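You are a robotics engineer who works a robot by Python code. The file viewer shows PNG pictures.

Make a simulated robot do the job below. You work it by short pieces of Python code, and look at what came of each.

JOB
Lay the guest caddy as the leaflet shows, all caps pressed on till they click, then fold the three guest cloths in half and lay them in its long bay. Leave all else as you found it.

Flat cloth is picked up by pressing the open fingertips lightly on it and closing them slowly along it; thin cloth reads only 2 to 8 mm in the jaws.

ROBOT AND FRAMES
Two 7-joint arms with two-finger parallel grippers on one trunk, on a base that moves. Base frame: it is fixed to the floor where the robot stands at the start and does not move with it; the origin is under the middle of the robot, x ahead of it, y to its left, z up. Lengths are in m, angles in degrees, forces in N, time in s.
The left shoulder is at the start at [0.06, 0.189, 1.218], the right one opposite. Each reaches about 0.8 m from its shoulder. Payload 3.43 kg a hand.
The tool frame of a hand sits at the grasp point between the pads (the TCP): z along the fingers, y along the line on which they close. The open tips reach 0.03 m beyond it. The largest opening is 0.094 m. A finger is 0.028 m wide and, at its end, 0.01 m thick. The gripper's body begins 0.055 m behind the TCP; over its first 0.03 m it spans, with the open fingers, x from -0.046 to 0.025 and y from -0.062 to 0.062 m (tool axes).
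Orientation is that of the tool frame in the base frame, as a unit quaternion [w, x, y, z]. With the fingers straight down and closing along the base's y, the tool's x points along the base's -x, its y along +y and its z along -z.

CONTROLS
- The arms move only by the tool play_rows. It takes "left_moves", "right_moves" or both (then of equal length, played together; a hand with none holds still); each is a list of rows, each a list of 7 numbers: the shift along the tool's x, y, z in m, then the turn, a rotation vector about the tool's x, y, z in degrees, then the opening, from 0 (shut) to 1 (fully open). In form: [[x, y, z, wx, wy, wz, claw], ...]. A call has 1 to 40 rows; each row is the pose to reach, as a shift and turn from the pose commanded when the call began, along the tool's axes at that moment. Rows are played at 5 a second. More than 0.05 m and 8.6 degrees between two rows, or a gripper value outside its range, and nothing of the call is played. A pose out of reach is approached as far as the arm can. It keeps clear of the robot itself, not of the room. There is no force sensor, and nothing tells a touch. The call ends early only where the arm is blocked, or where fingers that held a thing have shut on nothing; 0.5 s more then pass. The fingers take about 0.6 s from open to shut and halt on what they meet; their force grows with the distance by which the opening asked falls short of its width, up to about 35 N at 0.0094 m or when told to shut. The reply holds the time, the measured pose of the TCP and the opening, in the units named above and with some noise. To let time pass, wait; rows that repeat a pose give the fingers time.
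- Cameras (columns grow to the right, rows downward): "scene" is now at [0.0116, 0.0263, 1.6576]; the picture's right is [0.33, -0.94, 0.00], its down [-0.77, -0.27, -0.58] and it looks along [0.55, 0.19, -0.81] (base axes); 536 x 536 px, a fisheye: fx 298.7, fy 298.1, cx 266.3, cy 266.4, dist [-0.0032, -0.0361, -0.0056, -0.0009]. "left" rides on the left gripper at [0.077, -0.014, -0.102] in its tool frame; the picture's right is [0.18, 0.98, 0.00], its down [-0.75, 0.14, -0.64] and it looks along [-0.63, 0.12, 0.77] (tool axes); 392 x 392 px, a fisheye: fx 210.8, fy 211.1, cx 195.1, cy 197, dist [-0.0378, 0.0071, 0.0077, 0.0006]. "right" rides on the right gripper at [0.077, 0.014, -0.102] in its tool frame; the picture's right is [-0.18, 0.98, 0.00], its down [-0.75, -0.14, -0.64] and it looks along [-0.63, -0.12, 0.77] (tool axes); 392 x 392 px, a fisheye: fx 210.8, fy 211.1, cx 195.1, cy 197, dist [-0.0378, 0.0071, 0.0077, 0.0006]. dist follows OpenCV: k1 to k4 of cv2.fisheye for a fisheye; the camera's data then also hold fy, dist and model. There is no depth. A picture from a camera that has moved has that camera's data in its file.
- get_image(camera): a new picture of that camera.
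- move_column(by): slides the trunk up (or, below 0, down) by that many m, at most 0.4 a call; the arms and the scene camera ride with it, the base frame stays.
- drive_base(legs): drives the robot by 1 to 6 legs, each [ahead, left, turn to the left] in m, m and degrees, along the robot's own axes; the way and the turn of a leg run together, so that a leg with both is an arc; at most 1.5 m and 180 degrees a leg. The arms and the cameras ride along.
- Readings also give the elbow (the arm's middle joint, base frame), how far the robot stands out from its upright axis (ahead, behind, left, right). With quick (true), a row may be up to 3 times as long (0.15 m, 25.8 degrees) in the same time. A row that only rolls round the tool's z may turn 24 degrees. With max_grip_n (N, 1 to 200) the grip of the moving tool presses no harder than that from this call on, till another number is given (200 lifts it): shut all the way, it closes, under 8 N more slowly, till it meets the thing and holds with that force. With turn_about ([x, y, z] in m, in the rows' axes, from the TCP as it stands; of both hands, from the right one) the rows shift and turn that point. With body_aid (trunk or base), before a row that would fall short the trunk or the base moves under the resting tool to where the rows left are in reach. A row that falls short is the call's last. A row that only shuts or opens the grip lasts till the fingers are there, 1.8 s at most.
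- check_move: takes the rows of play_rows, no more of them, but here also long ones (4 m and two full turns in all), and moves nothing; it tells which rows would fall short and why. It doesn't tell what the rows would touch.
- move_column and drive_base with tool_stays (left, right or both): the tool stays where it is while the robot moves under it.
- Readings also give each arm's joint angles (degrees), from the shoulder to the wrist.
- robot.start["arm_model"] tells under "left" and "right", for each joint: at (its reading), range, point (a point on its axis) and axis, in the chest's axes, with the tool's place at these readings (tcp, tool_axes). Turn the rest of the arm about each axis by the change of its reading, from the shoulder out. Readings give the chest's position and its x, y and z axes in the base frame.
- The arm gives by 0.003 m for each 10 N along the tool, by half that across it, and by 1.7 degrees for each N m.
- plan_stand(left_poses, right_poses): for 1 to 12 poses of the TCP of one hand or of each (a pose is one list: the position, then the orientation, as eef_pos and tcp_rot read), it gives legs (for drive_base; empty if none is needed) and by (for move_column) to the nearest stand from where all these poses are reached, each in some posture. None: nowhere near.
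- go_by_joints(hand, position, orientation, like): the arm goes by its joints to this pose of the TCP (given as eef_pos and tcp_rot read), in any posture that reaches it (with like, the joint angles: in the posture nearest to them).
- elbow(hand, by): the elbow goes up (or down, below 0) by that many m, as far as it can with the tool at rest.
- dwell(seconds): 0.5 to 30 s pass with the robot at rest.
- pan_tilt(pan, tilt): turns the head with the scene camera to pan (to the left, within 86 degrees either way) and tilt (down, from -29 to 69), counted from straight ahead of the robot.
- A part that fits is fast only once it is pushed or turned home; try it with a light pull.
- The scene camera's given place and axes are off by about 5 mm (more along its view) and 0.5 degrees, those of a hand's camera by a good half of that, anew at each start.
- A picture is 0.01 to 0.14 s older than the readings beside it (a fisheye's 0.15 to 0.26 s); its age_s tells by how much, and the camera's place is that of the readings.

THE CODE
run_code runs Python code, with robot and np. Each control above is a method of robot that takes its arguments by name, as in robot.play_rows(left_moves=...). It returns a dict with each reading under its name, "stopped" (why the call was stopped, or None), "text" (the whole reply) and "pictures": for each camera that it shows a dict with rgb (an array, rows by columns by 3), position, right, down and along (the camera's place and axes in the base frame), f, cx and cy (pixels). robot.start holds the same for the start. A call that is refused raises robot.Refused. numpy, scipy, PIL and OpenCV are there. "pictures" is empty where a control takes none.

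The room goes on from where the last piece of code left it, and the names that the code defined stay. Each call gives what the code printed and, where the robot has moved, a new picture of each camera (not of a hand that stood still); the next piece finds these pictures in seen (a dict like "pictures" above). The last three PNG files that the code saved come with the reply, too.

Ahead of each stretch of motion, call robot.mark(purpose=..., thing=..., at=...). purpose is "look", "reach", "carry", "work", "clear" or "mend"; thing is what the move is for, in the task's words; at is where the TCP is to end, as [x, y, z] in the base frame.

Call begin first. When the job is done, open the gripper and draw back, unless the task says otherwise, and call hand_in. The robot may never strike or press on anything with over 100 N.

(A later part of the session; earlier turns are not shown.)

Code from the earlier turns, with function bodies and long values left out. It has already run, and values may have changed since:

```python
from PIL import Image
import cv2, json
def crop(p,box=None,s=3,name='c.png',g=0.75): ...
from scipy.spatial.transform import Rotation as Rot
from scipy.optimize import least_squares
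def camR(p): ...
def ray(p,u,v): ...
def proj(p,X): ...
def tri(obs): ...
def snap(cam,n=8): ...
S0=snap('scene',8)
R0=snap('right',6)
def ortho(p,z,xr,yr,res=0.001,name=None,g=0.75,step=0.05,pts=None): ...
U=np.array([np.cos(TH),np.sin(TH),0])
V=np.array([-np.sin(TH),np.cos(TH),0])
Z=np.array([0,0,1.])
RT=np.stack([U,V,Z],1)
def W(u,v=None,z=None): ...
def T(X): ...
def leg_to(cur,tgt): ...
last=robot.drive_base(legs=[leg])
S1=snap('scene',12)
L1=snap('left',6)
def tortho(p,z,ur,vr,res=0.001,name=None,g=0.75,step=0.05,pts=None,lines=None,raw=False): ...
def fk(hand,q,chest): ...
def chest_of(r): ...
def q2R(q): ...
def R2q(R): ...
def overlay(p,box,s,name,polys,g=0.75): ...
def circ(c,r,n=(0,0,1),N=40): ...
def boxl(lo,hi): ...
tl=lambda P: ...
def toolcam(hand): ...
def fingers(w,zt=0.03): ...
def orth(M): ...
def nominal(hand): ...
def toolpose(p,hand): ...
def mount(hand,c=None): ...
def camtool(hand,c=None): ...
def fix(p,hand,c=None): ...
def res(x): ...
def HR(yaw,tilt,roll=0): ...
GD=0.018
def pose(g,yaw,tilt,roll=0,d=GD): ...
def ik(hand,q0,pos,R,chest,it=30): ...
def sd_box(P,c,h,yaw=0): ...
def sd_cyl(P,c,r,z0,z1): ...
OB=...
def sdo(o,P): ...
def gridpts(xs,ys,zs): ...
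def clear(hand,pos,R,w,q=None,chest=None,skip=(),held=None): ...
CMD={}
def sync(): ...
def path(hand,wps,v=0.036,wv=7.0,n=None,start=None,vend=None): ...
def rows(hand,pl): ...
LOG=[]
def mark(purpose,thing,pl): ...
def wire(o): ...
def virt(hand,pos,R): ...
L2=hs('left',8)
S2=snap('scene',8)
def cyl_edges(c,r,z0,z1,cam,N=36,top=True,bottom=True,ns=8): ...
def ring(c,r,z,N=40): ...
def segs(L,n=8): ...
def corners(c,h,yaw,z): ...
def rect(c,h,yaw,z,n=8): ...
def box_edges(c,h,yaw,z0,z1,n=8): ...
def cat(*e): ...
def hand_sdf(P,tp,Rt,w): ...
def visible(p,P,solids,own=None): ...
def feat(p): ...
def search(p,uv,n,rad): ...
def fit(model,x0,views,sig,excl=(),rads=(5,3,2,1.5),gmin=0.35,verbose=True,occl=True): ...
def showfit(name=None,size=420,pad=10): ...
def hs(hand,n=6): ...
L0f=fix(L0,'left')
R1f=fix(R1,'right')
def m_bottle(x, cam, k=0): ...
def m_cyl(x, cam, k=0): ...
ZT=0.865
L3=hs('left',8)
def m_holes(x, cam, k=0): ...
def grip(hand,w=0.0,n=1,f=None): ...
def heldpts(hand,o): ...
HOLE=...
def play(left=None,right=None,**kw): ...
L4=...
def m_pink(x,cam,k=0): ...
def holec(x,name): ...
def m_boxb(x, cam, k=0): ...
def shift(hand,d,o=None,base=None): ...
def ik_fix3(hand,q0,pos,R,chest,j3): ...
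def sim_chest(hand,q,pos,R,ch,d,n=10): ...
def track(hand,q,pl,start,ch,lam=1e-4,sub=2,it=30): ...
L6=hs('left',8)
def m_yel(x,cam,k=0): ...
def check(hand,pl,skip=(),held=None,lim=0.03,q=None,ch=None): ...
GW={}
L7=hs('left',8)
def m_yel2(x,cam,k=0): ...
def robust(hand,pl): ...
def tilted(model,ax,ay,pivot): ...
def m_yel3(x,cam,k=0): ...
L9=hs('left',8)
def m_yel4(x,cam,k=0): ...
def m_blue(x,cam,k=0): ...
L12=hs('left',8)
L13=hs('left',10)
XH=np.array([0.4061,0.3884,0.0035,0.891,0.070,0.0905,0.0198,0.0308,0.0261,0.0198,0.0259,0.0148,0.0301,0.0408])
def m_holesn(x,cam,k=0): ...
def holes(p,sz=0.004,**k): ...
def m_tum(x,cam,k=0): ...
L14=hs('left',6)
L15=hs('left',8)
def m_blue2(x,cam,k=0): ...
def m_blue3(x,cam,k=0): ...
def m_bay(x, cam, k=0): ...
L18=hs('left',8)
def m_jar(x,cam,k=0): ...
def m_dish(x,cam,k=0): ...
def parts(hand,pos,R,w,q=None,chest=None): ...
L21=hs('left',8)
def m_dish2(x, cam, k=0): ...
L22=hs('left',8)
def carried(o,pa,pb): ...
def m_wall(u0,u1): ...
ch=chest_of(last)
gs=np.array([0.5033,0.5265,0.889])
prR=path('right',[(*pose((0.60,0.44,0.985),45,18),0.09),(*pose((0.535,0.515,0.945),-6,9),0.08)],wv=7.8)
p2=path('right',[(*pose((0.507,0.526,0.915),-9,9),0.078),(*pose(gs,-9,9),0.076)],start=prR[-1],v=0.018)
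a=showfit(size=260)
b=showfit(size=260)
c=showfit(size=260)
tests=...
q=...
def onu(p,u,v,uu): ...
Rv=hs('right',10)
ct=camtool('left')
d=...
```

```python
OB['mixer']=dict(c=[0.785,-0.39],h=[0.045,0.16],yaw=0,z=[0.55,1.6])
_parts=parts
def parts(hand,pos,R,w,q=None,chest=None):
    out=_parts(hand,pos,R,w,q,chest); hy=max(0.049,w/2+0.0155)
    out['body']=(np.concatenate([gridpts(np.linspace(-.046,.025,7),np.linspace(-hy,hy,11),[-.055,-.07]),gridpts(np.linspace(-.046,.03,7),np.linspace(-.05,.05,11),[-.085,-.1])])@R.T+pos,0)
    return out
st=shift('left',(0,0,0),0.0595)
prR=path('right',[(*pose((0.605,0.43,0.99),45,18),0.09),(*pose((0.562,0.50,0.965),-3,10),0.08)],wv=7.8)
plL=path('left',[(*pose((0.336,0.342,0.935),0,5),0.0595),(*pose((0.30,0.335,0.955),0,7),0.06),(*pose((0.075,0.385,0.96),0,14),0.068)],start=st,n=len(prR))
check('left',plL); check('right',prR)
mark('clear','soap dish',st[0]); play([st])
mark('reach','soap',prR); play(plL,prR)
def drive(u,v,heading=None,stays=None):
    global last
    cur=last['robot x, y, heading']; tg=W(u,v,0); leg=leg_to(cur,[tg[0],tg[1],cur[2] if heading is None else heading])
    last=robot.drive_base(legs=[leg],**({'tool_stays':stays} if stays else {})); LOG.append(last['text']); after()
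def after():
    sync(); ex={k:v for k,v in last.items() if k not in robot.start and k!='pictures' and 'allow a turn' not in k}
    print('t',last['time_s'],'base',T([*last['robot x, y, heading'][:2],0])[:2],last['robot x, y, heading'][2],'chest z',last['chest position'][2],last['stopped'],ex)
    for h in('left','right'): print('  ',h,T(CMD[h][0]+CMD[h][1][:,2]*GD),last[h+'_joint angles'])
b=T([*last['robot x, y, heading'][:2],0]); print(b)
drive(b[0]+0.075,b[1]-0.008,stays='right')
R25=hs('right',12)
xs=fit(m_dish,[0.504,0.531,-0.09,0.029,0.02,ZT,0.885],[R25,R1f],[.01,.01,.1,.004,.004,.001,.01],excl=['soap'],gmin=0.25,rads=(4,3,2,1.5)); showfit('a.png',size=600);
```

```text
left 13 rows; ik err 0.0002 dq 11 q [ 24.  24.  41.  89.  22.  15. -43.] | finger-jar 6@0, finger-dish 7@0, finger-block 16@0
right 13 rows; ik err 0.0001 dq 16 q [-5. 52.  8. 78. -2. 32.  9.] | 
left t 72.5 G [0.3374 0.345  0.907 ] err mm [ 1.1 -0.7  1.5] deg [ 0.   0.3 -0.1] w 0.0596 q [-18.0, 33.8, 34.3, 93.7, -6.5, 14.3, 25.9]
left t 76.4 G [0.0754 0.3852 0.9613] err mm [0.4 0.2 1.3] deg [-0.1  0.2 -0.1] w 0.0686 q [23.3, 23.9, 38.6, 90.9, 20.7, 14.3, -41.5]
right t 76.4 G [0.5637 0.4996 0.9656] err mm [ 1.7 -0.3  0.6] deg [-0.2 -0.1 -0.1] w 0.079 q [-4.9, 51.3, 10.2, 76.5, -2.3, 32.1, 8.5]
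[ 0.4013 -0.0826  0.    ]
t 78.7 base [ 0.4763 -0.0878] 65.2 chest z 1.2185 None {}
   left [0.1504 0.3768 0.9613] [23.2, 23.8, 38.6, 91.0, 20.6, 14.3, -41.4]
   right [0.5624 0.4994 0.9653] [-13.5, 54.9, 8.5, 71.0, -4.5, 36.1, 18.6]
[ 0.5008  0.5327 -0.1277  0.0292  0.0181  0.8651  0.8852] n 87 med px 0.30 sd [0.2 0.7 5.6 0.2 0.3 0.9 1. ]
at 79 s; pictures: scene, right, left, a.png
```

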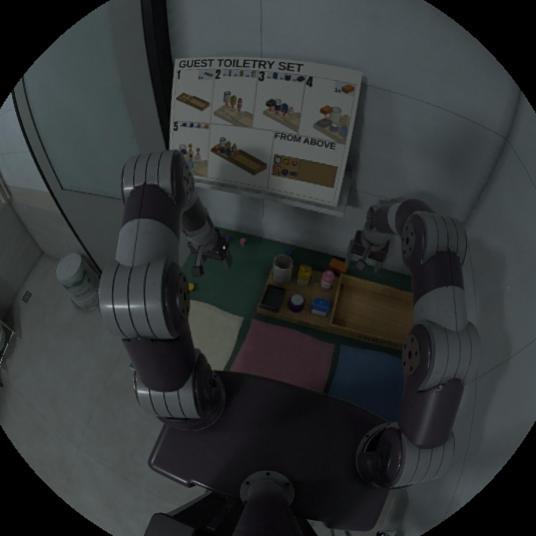

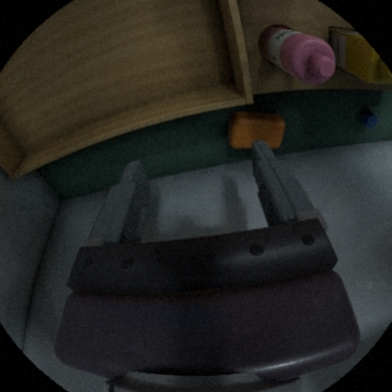

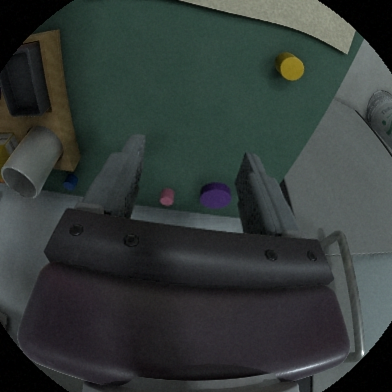

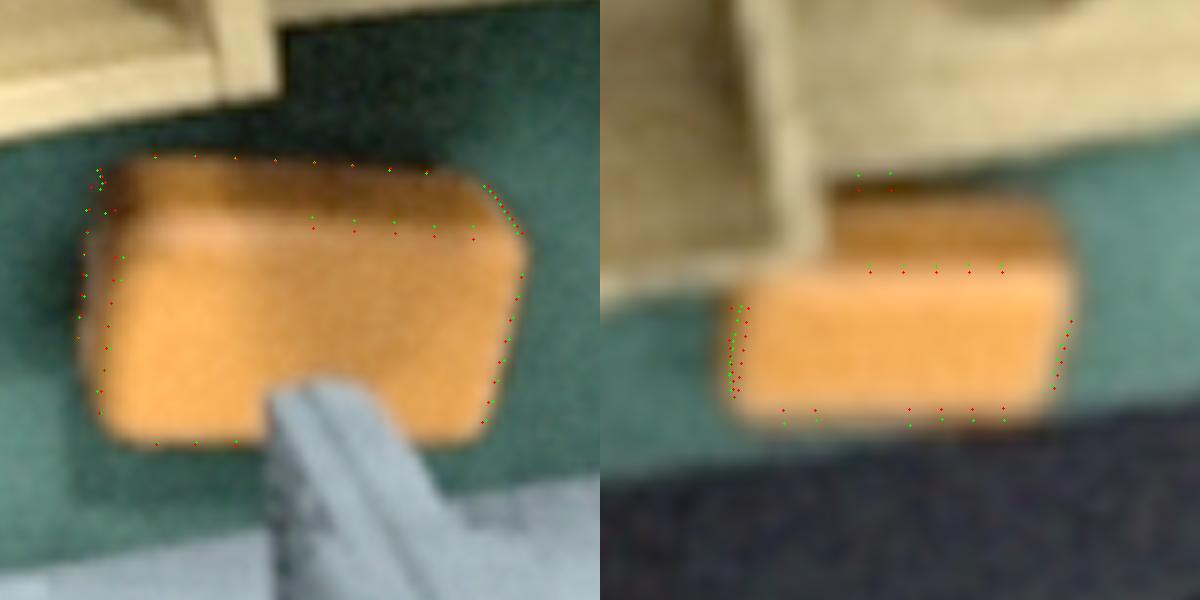

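```python
xb=fit(m_pink,[0.476,0.436,0.872],[R25],[.01,.01,.01],excl=['pink','pneck'],rads=(4,2,1.5,1.2),gmin=0.2)
fit(m_wall(0.3,0.8),[0.582,0],[R25],[.01,.005],rads=(5,3,2),gmin=0.5)
OB['soap'].update(c=[0.501,0.5327],h=[0.0295,0.0185],yaw=-12.5,z=[ZT,0.886])
gs=np.array([0.500,0.5285,0.888]); ys=-12.3
pl=path('right',[(*pose((0.548,0.517,0.928),-8,9),0.08),(*pose((0.508,0.5265,0.909),ys,9),0.08),(*pose((0.5005,0.5285,0.90),ys,9),0.078),(*pose(gs,ys,9),0.076)],v=0.018)
q=check('right',pl)
print(robot.check_move(right_moves=rows('right',pl))['text'])
```

```text
[0.4743 0.4354 0.8738] n 47 med px 0.31 sd [0.4 0.2 0.7]
[0.5826 0.0033] n 29 med px 0.05 sd [0.3 1.4]
right 8 rows; ik err 0.0001 dq 4 q [-20.  79.   2.  47.  -6.  46.  35.] | fore-ledge 5@5, body-wall 8@6, finger-soap 8@7, finger-table 9@7, cam-pneck 11@7, finger-bayB 16@1, wrist-ledge 24@4, finger-bayL 24@1, cam-pink 26@7, finger-wall 27@6, fore-leaflet 28@5, finger-block 29@7
every row is in reach
at 79 s; pictures: scene
```

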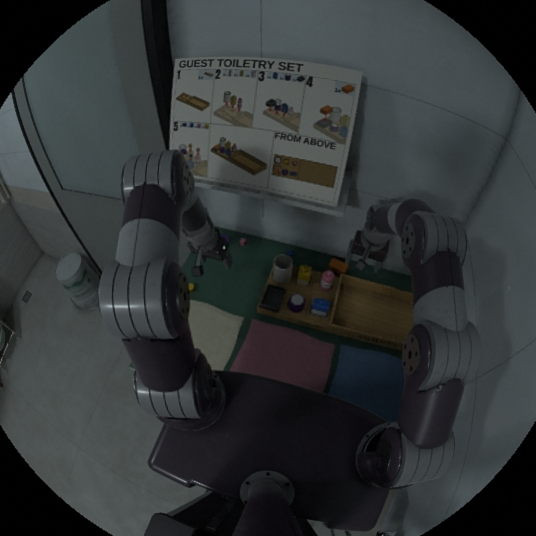

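```python
S4=snap('scene',10)
def zoom(p,c,h,s):
    x0,y0=int(c[0]-h),int(c[1]-h); a=p['rgb'][y0:y0+2*h,x0:x0+2*h].astype(float); lo,hi=np.percentile(a,[1,99.5])
    a=np.clip((a-lo)/(hi-lo),0,1)*255; a=cv2.resize(a.astype(np.uint8),None,fx=s,fy=s,interpolation=cv2.INTER_CUBIC).copy()
    for x in range((x0+4)//5*5,x0+2*h,5):
        cv2.putText(a,str(x),(int((x-x0+.5)*s)-12,12),0,0.4,(255,0,0),1)
        for y in range((y0+4)//5*5,y0+2*h,5):
            cv2.circle(a,(int((x-x0+.5)*s),int((y-y0+.5)*s)),1,(255,0,0),-1); cv2.putText(a,str(y),(0,int((y-y0+.5)*s)+4),0,0.4,(255,0,0),1)
    return a
Image.fromarray(np.concatenate([zoom(S0,(226,161),15,15),zoom(S1,(373,218),15,15),zoom(S4,(342,209),15,15)],1)).save('a.png')
ch=chest_of(last); pts,axs,tcp,Rt=fk('right',last['right_joint angles'],ch)
ax=(pts[4]-pts[5])/np.linalg.norm(pts[4]-pts[5])
overlay(S4,(335,180,490,320),6,'b.png',[(circ(pts[5]+ax*d,0.032,ax),c) for d,c in((0.05,(255,0,0)),(0.09,(0,255,0)),(0.13,(255,255,0)))]);
```

```text
at 79 s; pictures: a.png, b.png
```

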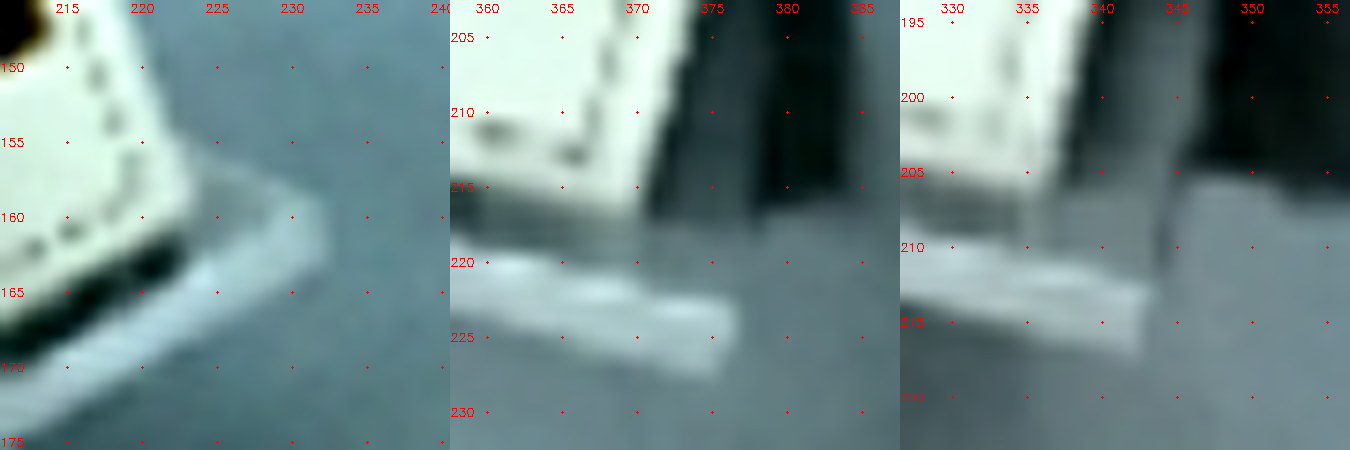

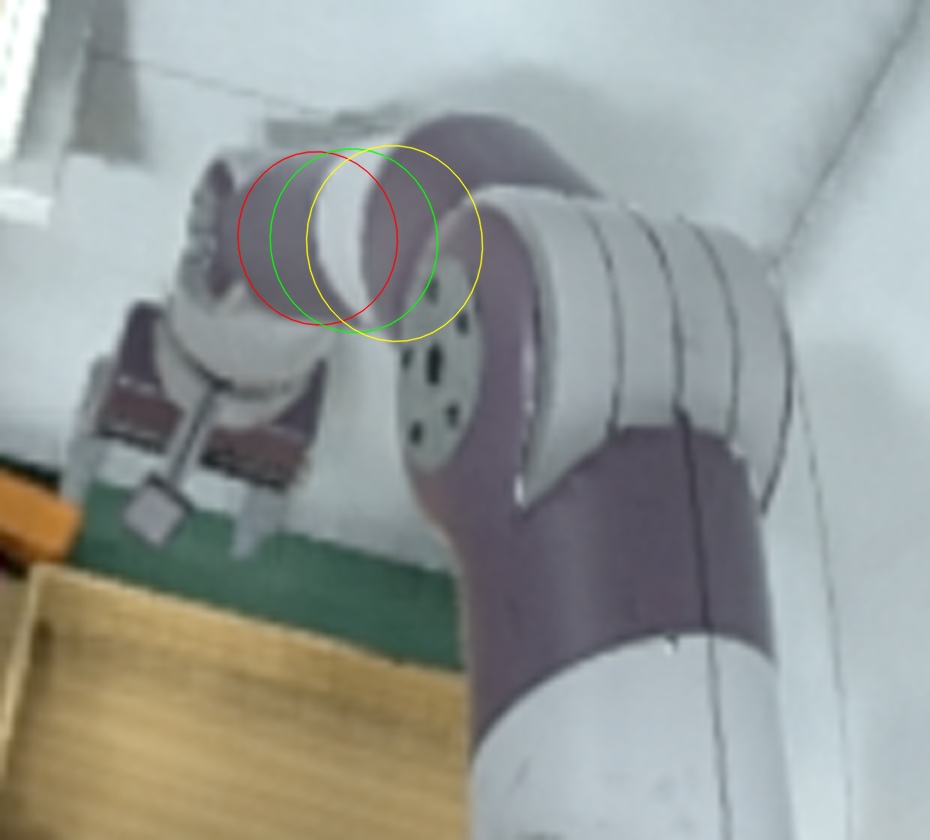

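```python
for o in ([(232.5,163),(375.3,227.8),(342.3,217.3)],[(231.5,159),(376.8,222.7),(343.3,212.7)]):
    X,e=tri([(p,*a) for p,a in zip((S0,S1,S4),o)]); print(T(X),e)
# scene-camera mount correction from the wells and the cloth-free wall line
def scfix(p,c):
    q=dict(p); Rc=camR(p); q.pop('F',None); q['position']=p['position']+Rc@c[:3]; q['right'],q['down'],q['along']=(Rc@Rot.from_rotvec(c[3:]).as_matrix()).T; return q
obs=[]
OBs=dict(OB)
for p in (S0,S2):
    x=fit(m_holes,XH,[p],[.01,.01,.02,.0001,.003,.003]+[.003]*8,excl=list(OB),rads=(3,2,1.5,1.2),gmin=0.25,verbose=False)
    y=XH.copy(); y[:2]=[0.4068,0.3898]
    for n in HOLE: obs.append((p,proj(p,W(*holec(x,n),x[3])),W(*holec(y,n),0.8913)))
# camera cube of the right hand
obs.append((S1,np.array([335+287/6-.5,205+763/6-.5]),R1f['position'])); obs.append((S4,np.array([335+157/6-.5,180+512/6-.5]),R25['position']))
f=lambda c:np.r_[np.concatenate([(proj(scfix(p,c),X)-uv)/0.5 for p,uv,X in obs]),c[:3]/0.005,c[3:]/np.radians(0.5)]
s=least_squares(f,np.zeros(6),x_scale=.001); SC=s.x; print(SC,np.round(s.fun,1))
for o in ([(232.5,163),(375.3,227.8),(342.3,217.3)],[(231.5,159),(376.8,222.7),(343.3,212.7)]):
    X,e=tri([(scfix(p,SC),*a) for p,a in zip((S0,S1,S4),o)]); print(T(X),e)
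```

```text
[0.4704 0.4147 1.2009] [array([ 0.1, -0. ]), array([-0.6, -0.2]), array([0.5, 0.1])]
[0.4701 0.4171 1.2135] [array([ 0. , -0.1]), array([-0.7,  0.2]), array([ 0.5, -0.1])]
[-0.0055  0.0002  0.0074  0.0015  0.0062 -0.002 ] [-0.4 -0.2 -0.3 -0.1 -0.2 -0.1  0.2 -0.   0.3  0.1  0.5  0.1 -0.  -0.3 -0.1 -0.1 -0.2  0.1  0.6 -0.2  0.5  0.1  0.3  0.3 -1.  -0.3 -0.1  0.5 -1.1  0.   1.5
  0.2  0.7 -0.2]
[0.4667 0.4118 1.2023] [array([-0. , -0.2]), array([-0.4,  0.1]), array([0.3, 0.1])]
[0.4662 0.4143 1.2147] [array([-0.1, -0.3]), array([-0.5,  0.4]), array([ 0.3, -0.1])]
at 79 s; pictures: none, as the robot has not moved
```

```python
OB['ledge']=dict(c=[0.238,0.506],h=[0.231,0.095],yaw=0,z=[1.20,1.217]); OB['leaflet']=dict(c=[0.238,0.515],h=[0.215,0.088],yaw=0,z=[1.21,1.5]); OB['wall']['c']=[0.4,0.682]
_parts2=parts
def parts(hand,pos,R,w,q=None,chest=None):
    out=_parts2(hand,pos,R,w,q,chest)
    if q is not None:
        pts,axs,tcp,Rt=fk(hand,q,chest); out['fore']=(np.linspace(pts[5],pts[5]+(pts[4]-pts[5])*0.75,12),0.034); out['fore2']=(np.linspace(pts[5]+(pts[4]-pts[5])*0.85,pts[4],3),0.045)
    return out
q=check('right',pl)
ch=chest_of(last); qq=np.array(last['right_joint angles']); m=1
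for p,R,o in pl:
    qq,e=ik('right',qq,p,R,ch); d=clear('right',p,R,o,qq,ch); m=min(m,d[('fore','ledge')],d[('fore2','ledge')])
if m>0.010:
    mark('reach','soap',pl); play(right=pl)
    R26=hs('right',12)
    xs=fit(m_dish,[0.501,0.5327,-0.125,0.0292,0.0183,ZT,0.8852],[R25,R26],[.01,.01,.1,.004,.004,.002,.01],excl=['soap'],gmin=0.25,rads=(4,3,2,1.5)); showfit('a.png',size=600);
```

```text
right 8 rows; ik err 0.0001 dq 4 q [-20.  79.   2.  47.  -6.  46.  35.] | finger-soap 8@7, body-wall 9@6, finger-table 9@7, cam-pneck 11@7, finger-bayB 16@1, fore-ledge 20@5, finger-bayL 24@1, cam-pink 26@7, fore2-ledge 27@7, finger-wall 28@6, finger-block 29@7
right t 80.7 G [0.4993 0.5285 0.8882] err mm [-0.7  0.1  0.2] deg [-0.1 -0.1 -0. ] w 0.076 q [-19.7, 78.5, 1.8, 46.4, -6.5, 45.7, 34.9]
[ 0.4997  0.533  -0.1258  0.0293  0.0165  0.8608  0.8836] n 102 med px 0.26 sd [0.1 0.3 4.  0.1 0.2 0.5 0.3]
at 81 s; pictures: scene, right, a.png
```

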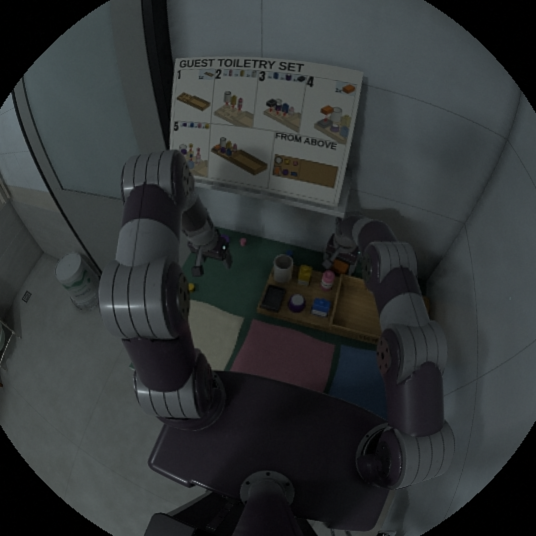

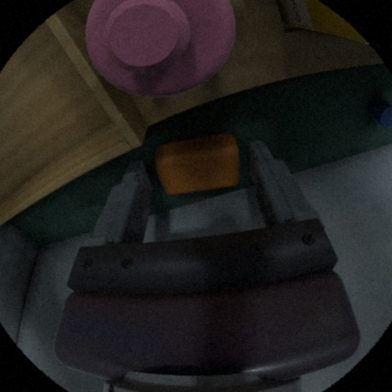

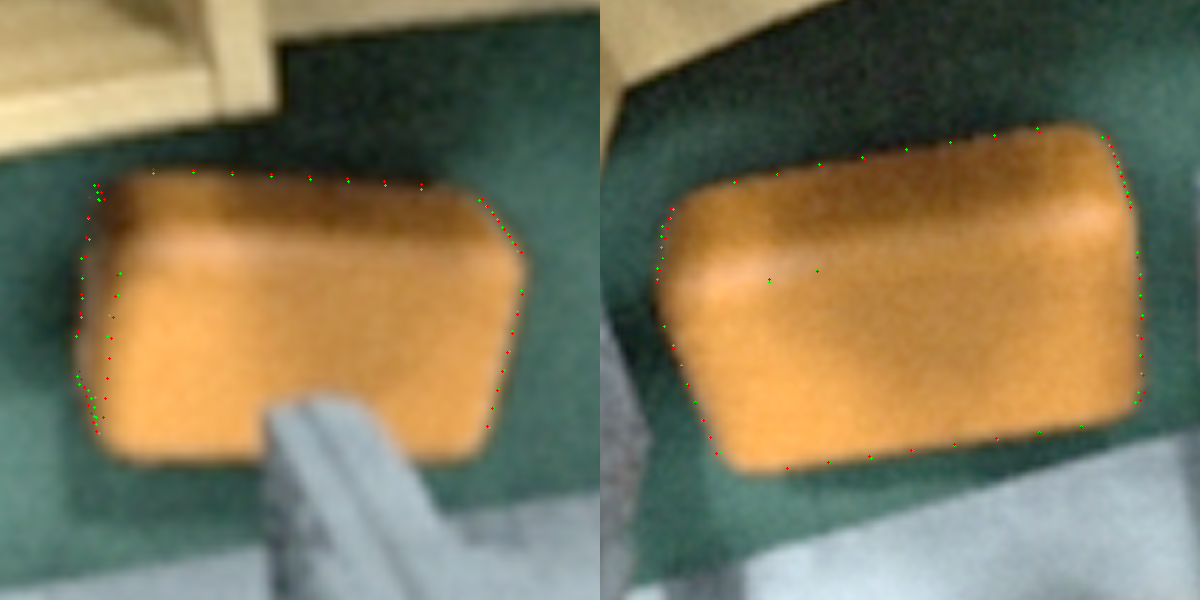

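```python
play(right=[shift('right',(0.0005,0.0005,-0.0012),0.069),shift('right',(0.0005,0.0005,-0.0012),0.0)],max_grip_n=18); GW['right']=last['right_gripper_width']
assert 0.052<GW['right']<0.066
R27=hs('right',10)
OB['soap'].update(c=[0.500,0.533],z=[0.863,0.884]); held=heldpts('right',OB['soap'])
pl=path('right',[(*pose((0.508,0.527,0.908),ys,9),0),(*pose((0.545,0.515,0.95),-8,9),0),(*pose((0.56,0.43,0.995),20,9),0),(*pose((0.48,0.335,0.998),66,9),0),(*pose((0.36,0.338,0.972),90,9),0),(*pose((0.3415,0.345,0.94),90,9),0)],v=0.036,wv=7.6)
check('right',pl,skip=['soap'],held=held); robust('right',pl)
print(robot.check_move(right_moves=rows('right',pl))['text'])
```

```text
right t 81.8 G [0.5008 0.5291 0.8869] err mm [0.3 0.1 0.1] deg [ 0.  -0.2 -0. ] w 0.0594 q [-19.6, 78.5, 1.9, 46.5, -6.7, 45.3, 34.9]
right 18 rows; ik err 0.0001 dq 10 q [-39.  51.  15.  76.  13.  33. -63.] | body-wall 11@0, held-dish 14@17, held-table 16@0, finger-tumbler 17@17, held-bayB 19@2, finger-bayB 21@0, fore-ledge 22@0, held-bneck 24@13, held-bayL 24@2, finger-dish 24@17, held-block 24@17, finger-table 26@0, held-wall 26@0, cam-pneck 28@0, finger-bayL 29@0, held-jar 29@16, wrist-ledge 30@1
  robust [([15.0, 13.0, 33.0], np.float64(0.0003), 9), ([15.0, 13.0, 33.0], np.float64(0.0003), 10), ([15.0, 13.0, 33.0], np.float64(0.0003), 10)]
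every row is in reach
at 82 s; pictures: scene, right
```

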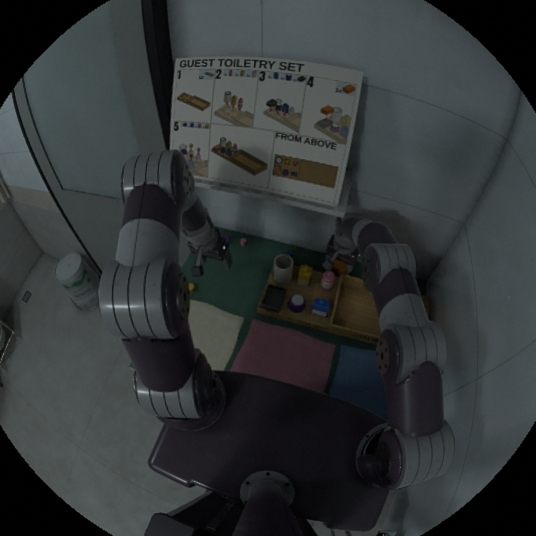

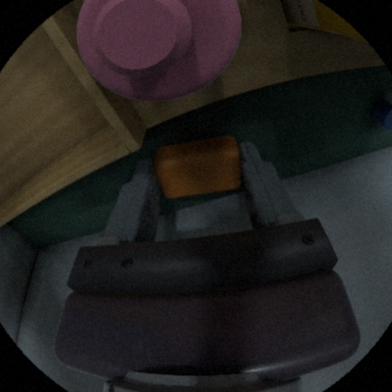

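```python
mark('carry','soap',pl); play(right=pl)
R28=hs('right',14); Lw=hs('left',8)
OB['soap'].update(c=[0.337,0.345],yaw=90,z=[0.916,0.937])
xh=holes(R28); a=showfit(size=600); print(holec(xh,'dish'))
ws=carried(dict(c=[0.500,0.533],h=[0.0295,0.0178],yaw=-12.5,z=[0.863,0.884]),R27,R28); print(T(ws[0][:4]).mean(0))
c=holec(xh,'dish')
b=overlay(R28,(130,100,270,230),600/130,None,[(w,(255,0,0)) for w in ws]+[(W(corners(c,h,xh[2]*100,xh[3]+0.0115)[[0,1,2,3,0]]),(0,255,255)) for h in([0.027,0.0375],[0.024,0.0345])])
Image.fromarray(np.concatenate([a,b[:600]],1)).save('a.png')
overlay(Lw,(0,30,90,150),7,'b.png',[(w,(255,0,0)) for w in ws]);
```

```text
right t 86.6 G [0.3419 0.3454 0.9405] err mm [0.4 0.3 0.5] deg [ 0.2 -0.1  0. ] w 0.0592 q [-38.8, 49.9, 16.9, 75.0, 12.8, 33.2, -63.0]
[ 0.4048  0.3905 -0.0008  0.8935] n 60 med px 0.20 sd [0.1 0.2 1.  0.3]
[0.3348 0.3453]
[0.3383 0.3437 0.9166]
at 87 s; pictures: scene, right, a.png, b.png
```

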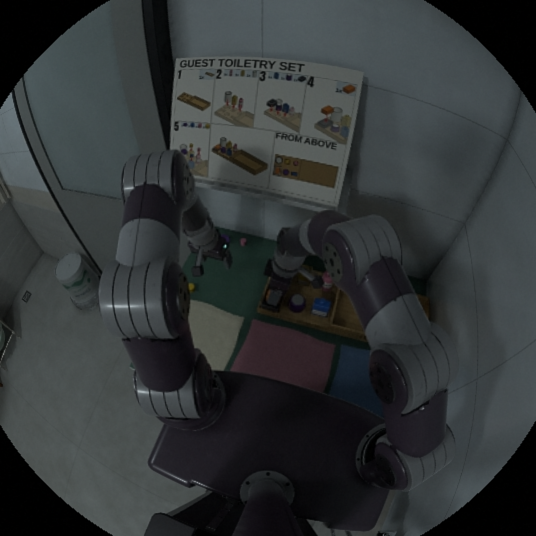

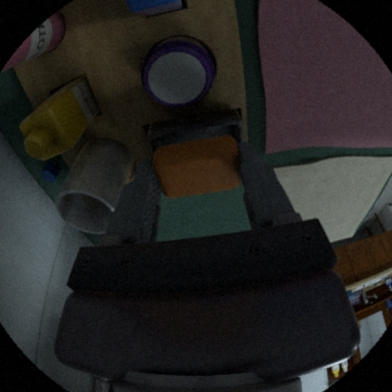

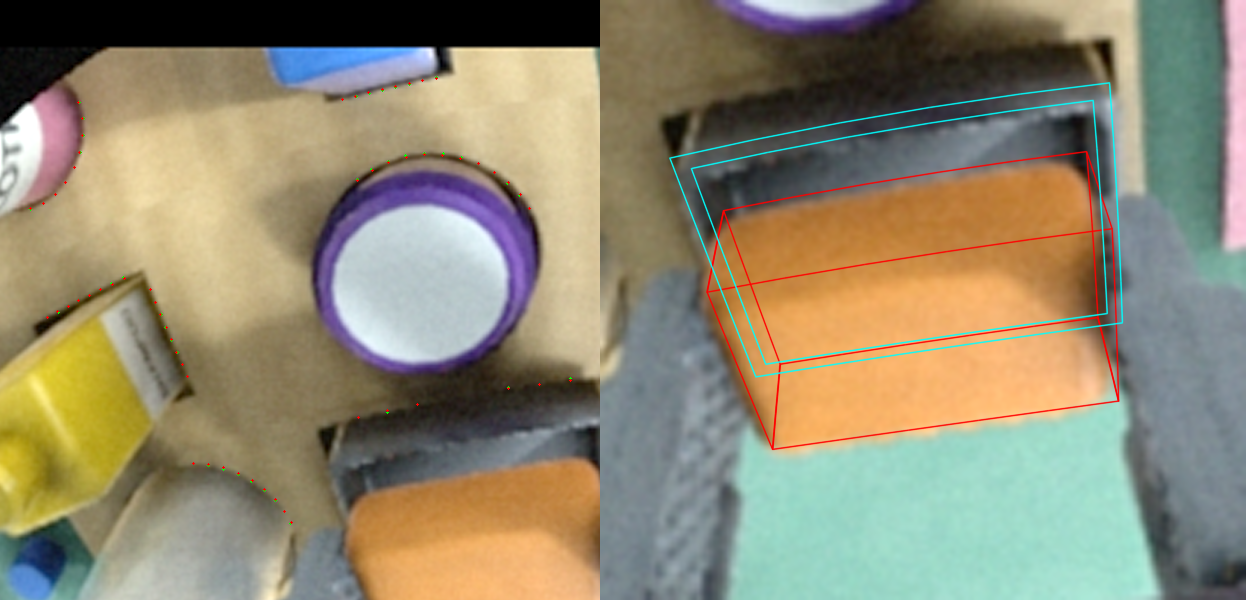

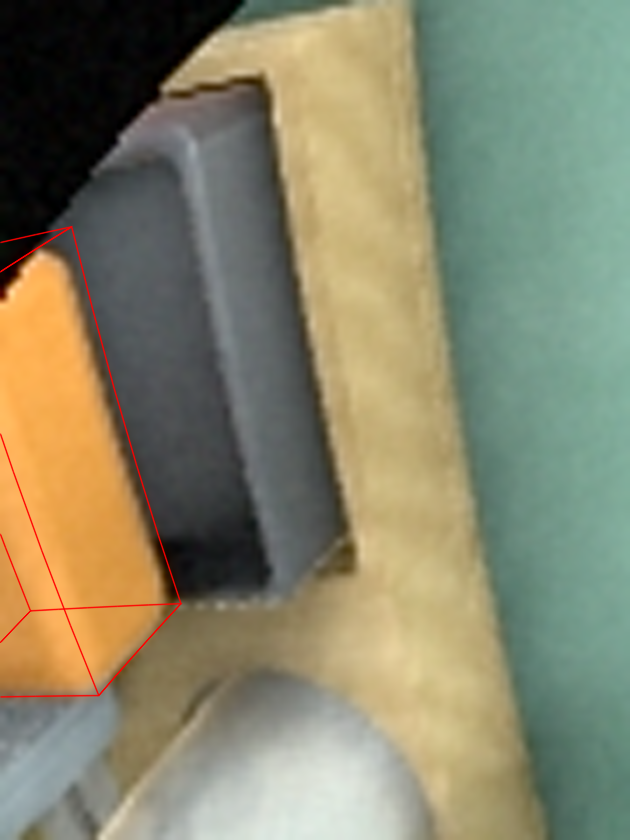

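```python
pl=path('right',[shift('right',(-0.0028,0.0015,-0.007)),shift('right',(-0.0028,0.0015,-0.020))],v=0.009)
mark('carry','soap',pl); play(right=pl)
st=shift('right',(0,0,0),0.069)
mark('clear','soap',st[0]); play(right=[st]); GW['right']=0
R29=hs('right',12); Lw=hs('left',8)
crop(R29,(120,90,280,230),5,'a.png'); crop(Lw,(0,20,100,150),6,'b.png')
```

```text
right t 87.7 G [0.3389 0.3474 0.9208] err mm [0.2 0.8 0.8] deg [ 0.2 -0.1  0. ] w 0.0592 q [-39.0, 53.0, 17.1, 72.8, 13.1, 32.1, -63.3]
right t 88.2 G [0.3396 0.347  0.9208] err mm [0.9 0.4 0.8] deg [ 0.1 -0.1  0. ] w 0.0691 q [-39.0, 52.8, 17.2, 72.9, 13.1, 32.0, -63.3]
at 88 s; pictures: scene, right, a.png, b.png
```

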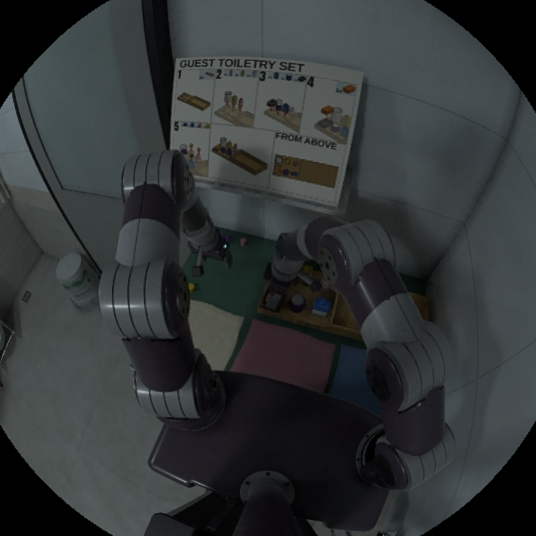

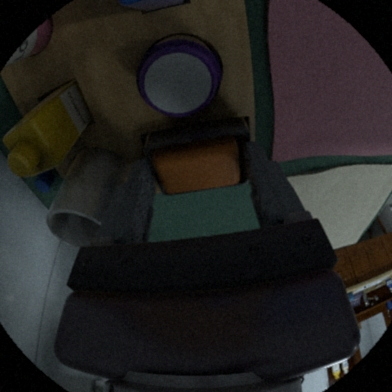

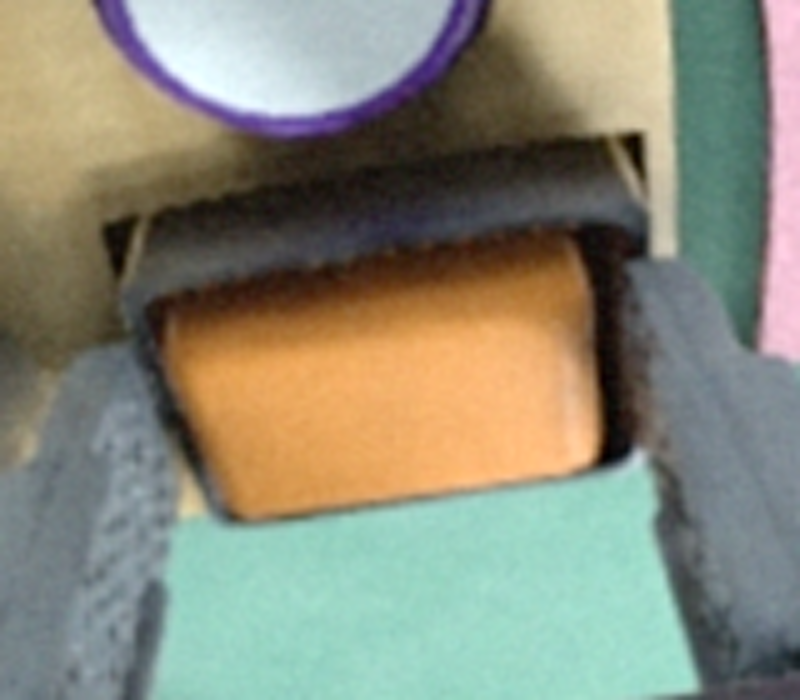

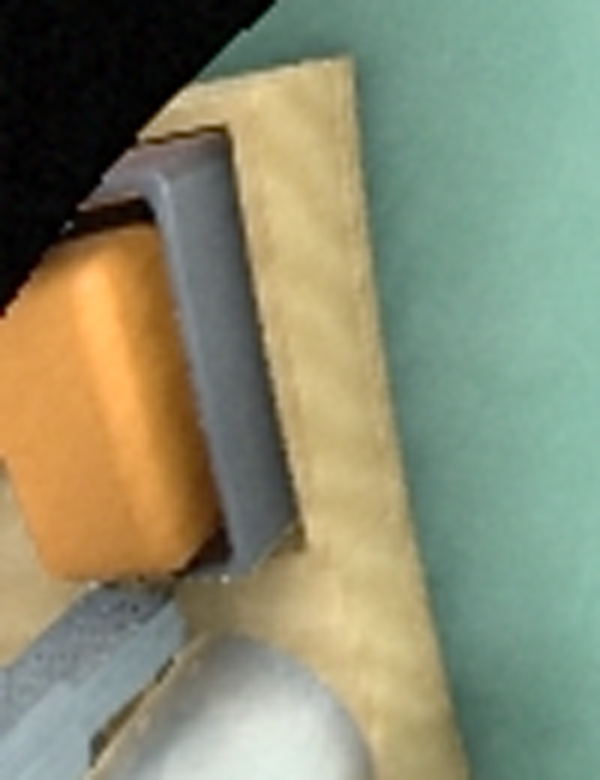

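```python
OB['soap'].update(c=[0.337,0.345],yaw=90,z=[0.891,0.912]); ch=chest_of(last)
tests={'lid':('left',(0.0963,0.527,0.880),0,13),'pcap':('left',(0.168,0.541,0.882),0,22),'bcap':('left',(0.3315,0.537,0.882),-38,18),'bcap2':('left',(0.3315,0.535,0.882),-20,10),'pinktop':('left',(0.476,0.438,0.985),-10,22),'jartop':('left',(0.406,0.349,0.925),-40,13),'bluetop':('left',(0.476,0.348,0.96),-40,18),'view':('right',(0.63,0.378,0.995),80,30)}
for du,dv,dz in((0,0,0),(-0.075,-0.04,0),(-0.075,-0.03,-0.05),(-0.09,-0.05,0)):
  c2=(ch[0]+Z*dz+V*dv+U*du,ch[1]); print(du,dv,dz)
  for n,(hand,g,yaw,tilt) in tests.items():
    out=[]
    for j3 in(15,45):
        p,R=pose(g,yaw,tilt); q,e=ik_fix3(hand,[0,40,j3,80,0,30,-yaw if hand=='right' else yaw],p,R,c2,j3); d=clear(hand,p,R,0.04,q,c2,skip=['table','lid','pcap','bcap','jar','blue','bneck','pink','pneck'])
        out.append('j3=%d e%.3f fore %.0f J4 %.0f J5 %.0f J6 %.0f'%(j3,e,min(d[('fore','ledge')],d[('fore2','ledge')])*1000,q[3],q[4],q[5]))
    print('  ',n,' | '.join(out),'|',', '.join('%s-%s %.0f'%(k[0],k[1],v*1000) for k,v in sorted(d.items(),key=lambda a:a[1])[:3]) if du==0 else '')
```

```text
0 0 0
   lid j3=15 e0.000 fore -4 J4 46 J5 8 J6 37 | j3=45 e0.000 fore 23 J4 6 J5 6 J6 50 | fore-ledge 23, fore2-ledge 25, body-wall 27
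   pcap j3=15 e0.000 fore -5 J4 64 J5 19 J6 17 | j3=45 e0.000 fore 11 J4 36 J5 13 J6 24 | fore-ledge 11, fore2-ledge 16, elbow-ledge 22
   bcap j3=15 e0.000 fore -21 J4 60 J5 24 J6 28 | j3=45 e0.000 fore -2 J4 31 J5 19 J6 36 | body-wall -2, fore-ledge -2, fore2-ledge 1
   bcap2 j3=15 e0.000 fore -25 J4 53 J5 5 J6 35 | j3=45 e0.000 fore -4 J4 21 J5 4 J6 45 | fore2-ledge -4, fore-ledge -4, body-wall -0
   pinktop j3=15 e0.000 fore 22 J4 95 J5 -30 J6 11 | j3=45 e0.000 fore 22 J4 74 J5 -19 J6 16 | wrist-ledge 12, fore-ledge 22, finger-yneck 30
   jartop j3=15 e0.000 fore 76 J4 112 J5 87 J6 6 | j3=45 e0.000 fore 79 J4 92 J5 39 J6 9 | finger-dish 14, finger-block 18, finger-soap 20
   bluetop j3=15 e0.000 fore 85 J4 112 J5 96 J6 5 | j3=45 e0.000 fore 85 J4 92 J5 39 J6 8 | finger-bayL 32, finger-bayF 36, finger-block 52
   view j3=15 e0.000 fore 242 J4 100 J5 51 J6 40 | j3=45 e0.000 fore 242 J4 79 J5 46 J6 44 | wrist-rwall 43, cam-rwall 45, elbow-rwall 46
-0.075 -0.04 0
   lid j3=15 e0.000 fore 11 J4 35 J5 4 J6 42 | j3=45 e0.108 fore 81 J4 2 J5 3 J6 55 | 
   pcap j3=15 e0.000 fore 10 J4 52 J5 5 J6 22 | j3=45 e0.000 fore 30 J4 19 J5 3 J6 33 | 
   bcap j3=15 e0.000 fore 9 J4 36 J5 14 J6 39 | j3=45 e0.114 fore 74 J4 2 J5 11 J6 55 | 
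   bcap2 j3=15 e0.013 fore 20 J4 14 J5 2 J6 55 | j3=45 e0.167 fore 107 J4 2 J5 2 J6 55 | 
   pinktop j3=15 e0.000 fore 22 J4 73 J5 -19 J6 24 | j3=45 e0.000 fore 22 J4 48 J5 -15 J6 31 | 
   jartop j3=15 e0.000 fore 81 J4 96 J5 19 J6 11 | j3=45 e0.000 fore 82 J4 75 J5 13 J6 17 | 
   bluetop j3=15 e0.000 fore 85 J4 94 J5 14 J6 11 | j3=45 e0.000 fore 85 J4 72 J5 9 J6 17 | 
   view j3=15 e0.000 fore 240 J4 83 J5 40 J6 50 | j3=45 e0.001 fore 239 J4 60 J5 37 J6 55 | 
-0.075 -0.03 -0.05
   lid j3=15 e0.000 fore 8 J4 47 J5 4 J6 41 | j3=45 e0.000 fore 33 J4 9 J5 3 J6 54 | 
   pcap j3=15 e0.000 fore 10 J4 61 J5 5 J6 23 | j3=45 e0.000 fore 27 J4 32 J5 4 J6 31 | 
   bcap j3=15 e0.000 fore 6 J4 48 J5 15 J6 38 | j3=45 e0.000 fore 31 J4 11 J5 12 J6 50 | 
   bcap2 j3=15 e0.000 fore 5 J4 35 J5 2 J6 50 | j3=45 e0.077 fore 77 J4 2 J5 2 J6 55 | 
   pinktop j3=15 e0.000 fore 22 J4 76 J5 -17 J6 28 | j3=45 e0.000 fore 22 J4 52 J5 -14 J6 35 | 
   jartop j3=15 e0.000 fore 82 J4 101 J5 14 J6 15 | j3=45 e0.000 fore 82 J4 80 J5 10 J6 22 | 
   bluetop j3=15 e0.000 fore 85 J4 97 J5 9 J6 16 | j3=45 e0.000 fore 85 J4 76 J5 6 J6 22 | 
   view j3=15 e0.000 fore 239 J4 87 J5 38 J6 54 | j3=45 e0.025 fore 239 J4 64 J5 35 J6 55 | 
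-0.09 -0.05 0
   lid j3=15 e0.000 fore 18 J4 29 J5 3 J6 45 | j3=45 e0.139 fore 98 J4 2 J5 3 J6 55 | 
   pcap j3=15 e0.000 fore 16 J4 47 J5 3 J6 25 | j3=45 e0.000 fore 39 J4 9 J5 2 J6 38 | 
   bcap j3=15 e0.000 fore 22 J4 25 J5 12 J6 45 | j3=45 e0.166 fore 103 J4 2 J5 10 J6 55 | 
   bcap2 j3=15 e0.028 fore 36 J4 2 J5 2 J6 55 | j3=45 e0.209 fore 132 J4 2 J5 1 J6 55 | 
   pinktop j3=15 e0.000 fore 22 J4 67 J5 -18 J6 27 | j3=45 e0.000 fore 22 J4 41 J5 -14 J6 35 | 
   jartop j3=15 e0.000 fore 81 J4 92 J5 15 J6 14 | j3=45 e0.000 fore 82 J4 70 J5 10 J6 20 | 
   bluetop j3=15 e0.000 fore 85 J4 89 J5 10 J6 14 | j3=45 e0.000 fore 85 J4 67 J5 7 J6 20 | 
   view j3=15 e0.000 fore 239 J4 79 J5 38 J6 53 | j3=45 e0.019 fore 239 J4 55 J5 35 J6 55 |
at 88 s; pictures: none, as the robot has not moved
```

```python
pl=path('right',[(*pose((0.345,0.342,0.958),90,10),0.069),(*pose((0.42,0.345,0.995),88,16),0.08),(*pose((0.63,0.382,0.993),80,30),0.094)])
check('right',pl,lim=0.045)
mark('clear','soap',pl); play(right=pl)
robot.mark(purpose='reach',thing='purple lid',at=[float(x) for x in W(0.068,0.334,0.978)])
drive(0.394,-0.131,stays='right')
def cappose(c,z0,yaw,tilt,xo=0.004,hc=0.003):
    R=HR(yaw,tilt); f=np.array([-np.sin(np.radians(yaw)),np.cos(np.radians(yaw))])
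    low=W(*(np.array(c)-f*(0.014-xo)*np.cos(np.radians(tilt))),z0+hc)
    return low-R@np.array([0.014,0,0.03]),R
def off(ps,d,o=None): return (ps[0]+RT@np.array(d,float),ps[1],o)
g=cappose([0.0963,0.5225],0.863,0,14,hc=0.0025)
pl=path('left',[off(g,(-0.006,-0.10,0.06),0.07),off(g,(0,-0.03,0.035),0.07),off(g,(0,-0.005,0.02),0.068)],v=0.032)
check('left',pl); robust('left',pl)
```

```text
right 11 rows; ik err 0.0000 dq 11 q [   9.   29.   33.   87.   48.   42. -130.] | finger-tumbler 14@0, finger-soap 15@0, finger-dish 25@0, wrist-ledge 27@3, finger-pneck 31@5, fore-ledge 35@2, finger-block 35@0, finger-pink 37@5, finger-yellow 37@2, finger-yneck 38@2, finger-jar 41@0, finger-bneck 41@5, wrist-leaflet 43@2, wrist-rwall 43@10, elbow-rwall 44@10, cam-rwall 45@10
right t 91.5 G [0.6304 0.3819 0.9925] err mm [ 0.3 -0.  -0.4] deg [-0.2 -0.1  0. ] w 0.0914 q [9.1, 29.6, 33.7, 86.2, 48.3, 41.9, -130.4]
t 94.2 base [ 0.3985 -0.1323] 65.0 chest z 1.2224 None {}
   left [0.0702 0.3334 0.9618] [23.2, 24.3, 39.0, 90.5, 21.2, 13.9, -42.0]
   right [0.6318 0.3813 0.9924] [18.2, 41.2, 26.2, 72.6, 38.8, 52.3, -127.3]
left 8 rows; ik err 0.0000 dq 8 q [ 13.  71.  12.  46.   5.  37. -16.] | fore-ledge -6@6, fore-leaflet 12@6, wrist-ledge 13@4, finger-lid 17@7, fore2-ledge 20@7, finger-pcap 20@7, finger-table 20@7, wrist-leaflet 26@4, elbow-ledge 30@7
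  robust [([13.0, 5.0, 37.0], np.float64(0.0002), 8), ([13.0, 5.0, 37.0], np.float64(0.0003), 8), ([13.0, 5.0, 37.0], np.float64(0.0003), 8)]
at 94 s; pictures: scene, right, left
```

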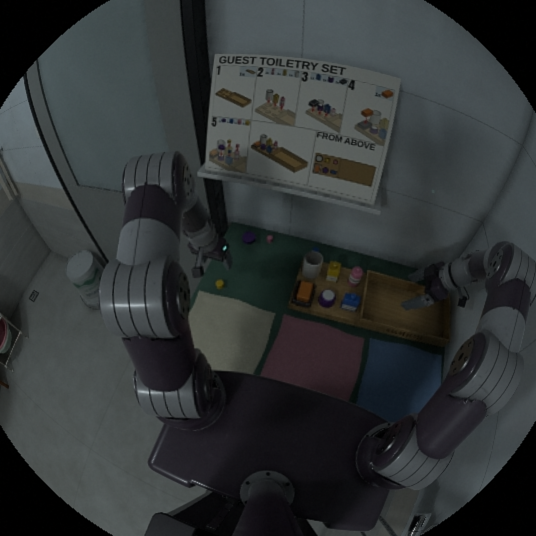

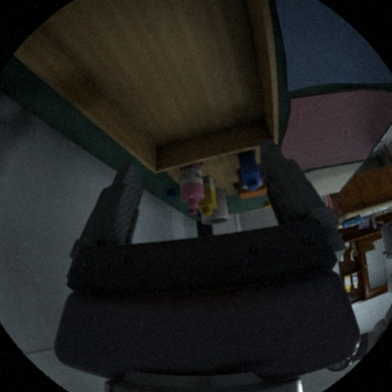

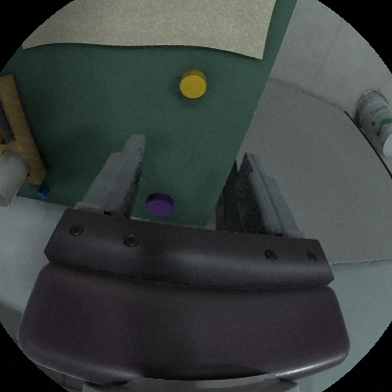

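```python
ch=chest_of(last)
for tilt in(14,18,21):
    g=cappose([0.0963,0.5225],0.863,0,tilt,hc=0.0025)
    pl=path('left',[off(g,(-0.006,-0.11,0.04),0.07),off(g,(0,-0.05,0.012),0.07),off(g,(0,0,0.005),0.068)],v=0.032)
    print(tilt); q=check('left',pl)
    qq,e=ik_fix3('left',last['left_joint angles'],*CMD['left'],ch,65); print('   elbow',fk('left',qq,ch)[0][3][2]-last['left_elbow'][2]); check('left',pl,q=qq)
```

```text
14
left 8 rows; ik err 0.0001 dq 9 q [ 13.  75.  11.  42.   5.  38. -15.] | finger-table 5@7, fore-ledge 6@7, finger-lid 11@7, fore2-ledge 17@7, finger-pcap 17@7, fore-leaflet 24@7, elbow-ledge 25@7
   elbow -0.02502163431787152
left 8 rows; ik err 0.0001 dq 10 q [ 13.  71.  27.  25.   4.  43. -15.] | finger-table 5@7, finger-lid 11@7, fore-ledge 16@7, finger-pcap 17@7, fore2-ledge 26@7
18
left 8 rows; ik err 0.0000 dq 8 q [ 14.  70.  14.  48.   8.  30. -18.] | finger-table 5@7, fore-ledge 11@7, finger-lid 11@7, finger-pcap 17@7, fore2-ledge 25@7, fore-leaflet 29@7
   elbow -0.02502163431787152
left 8 rows; ik err 0.0000 dq 9 q [ 14.  65.  33.  29.   7.  35. -17.] | finger-table 5@7, finger-lid 11@7, finger-pcap 17@7, fore-ledge 20@7
21
left 8 rows; ik err 0.0001 dq 9 q [ 14.  68.  15.  53.  11.  24. -22.] | finger-table 5@7, finger-lid 11@7, fore-ledge 15@7, finger-pcap 17@7, fore2-ledge 30@7
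   elbow -0.02502163431787152
left 8 rows; ik err 0.0000 dq 9 q [ 14.  62.  36.  32.   9.  30. -20.] | finger-table 5@7, finger-lid 11@7, finger-pcap 17@7, fore-ledge 26@7
at 94 s; pictures: none, as the robot has not moved
```

```python
g=cappose([0.0963,0.5225],0.863,0,18,xo=0.006,hc=0.0022)
mark('reach','purple lid',g[0])
last=robot.elbow(hand='left',by=-0.025); LOG.append(last['text']); after()
La=hs('left',8)
pl=path('left',[off(g,(-0.006,-0.11,0.04),0.07),off(g,(0,-0.05,0.012),0.07),off(g,(0,0,0.004),0.066)],v=0.03)
check('left',pl); play(pl)
Lb=hs('left',10)
xl=fit(m_cyl,[0.0963,0.5225,0.0234,0.863,0.8757],[La,Lb],[.01,.01,.002,.004,.01],excl=['lid'],gmin=0.25); showfit('a.png',600)
xl1=fit(m_cyl,[0.0963,0.5225,0.0232,0.863,0.8757],[Lb],[.01,.01,.0001,.004,.01],excl=['lid'],gmin=0.25)
print(T(Lb['tp']+Lb['Rt']@[0.014,0,0.03]))
```

```text
t 95.0 base [ 0.3986 -0.1322] 65.0 chest z 1.2198 None {}
   left [0.0699 0.333  0.9618] [23.2, 22.6, 41.2, 89.0, 20.0, 14.8, -40.7]
   right [0.6314 0.3811 0.9928] [18.2, 41.8, 24.0, 74.4, 38.9, 52.1, -127.4]
left 9 rows; ik err 0.0000 dq 7 q [ 14.  70.  16.  46.   7.  31. -18.] | finger-table 4@8, finger-lid 10@8, fore-ledge 12@8, finger-pcap 18@7, fore2-ledge 24@8
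left t 97.2 G [0.0967 0.5246 0.885 ] err mm [0.3 0.2 0.1] deg [-0.1 -0.1 -0.1] w 0.0655 q [13.7, 69.2, 16.5, 45.9, 7.7, 31.0, -18.3]
[0.0971 0.5251 0.0237 0.8609 0.8746] n 137 med px 0.29 sd [0.1 0.5 0.1 0.5 0.4]
[0.0974 0.5226 0.0232 0.8636 0.8768] n 68 med px 0.28 sd [0.1 0.6 0.1 0.7 0.5]
[0.0967 0.515  0.8693]
at 97 s; pictures: scene, left, a.png
```

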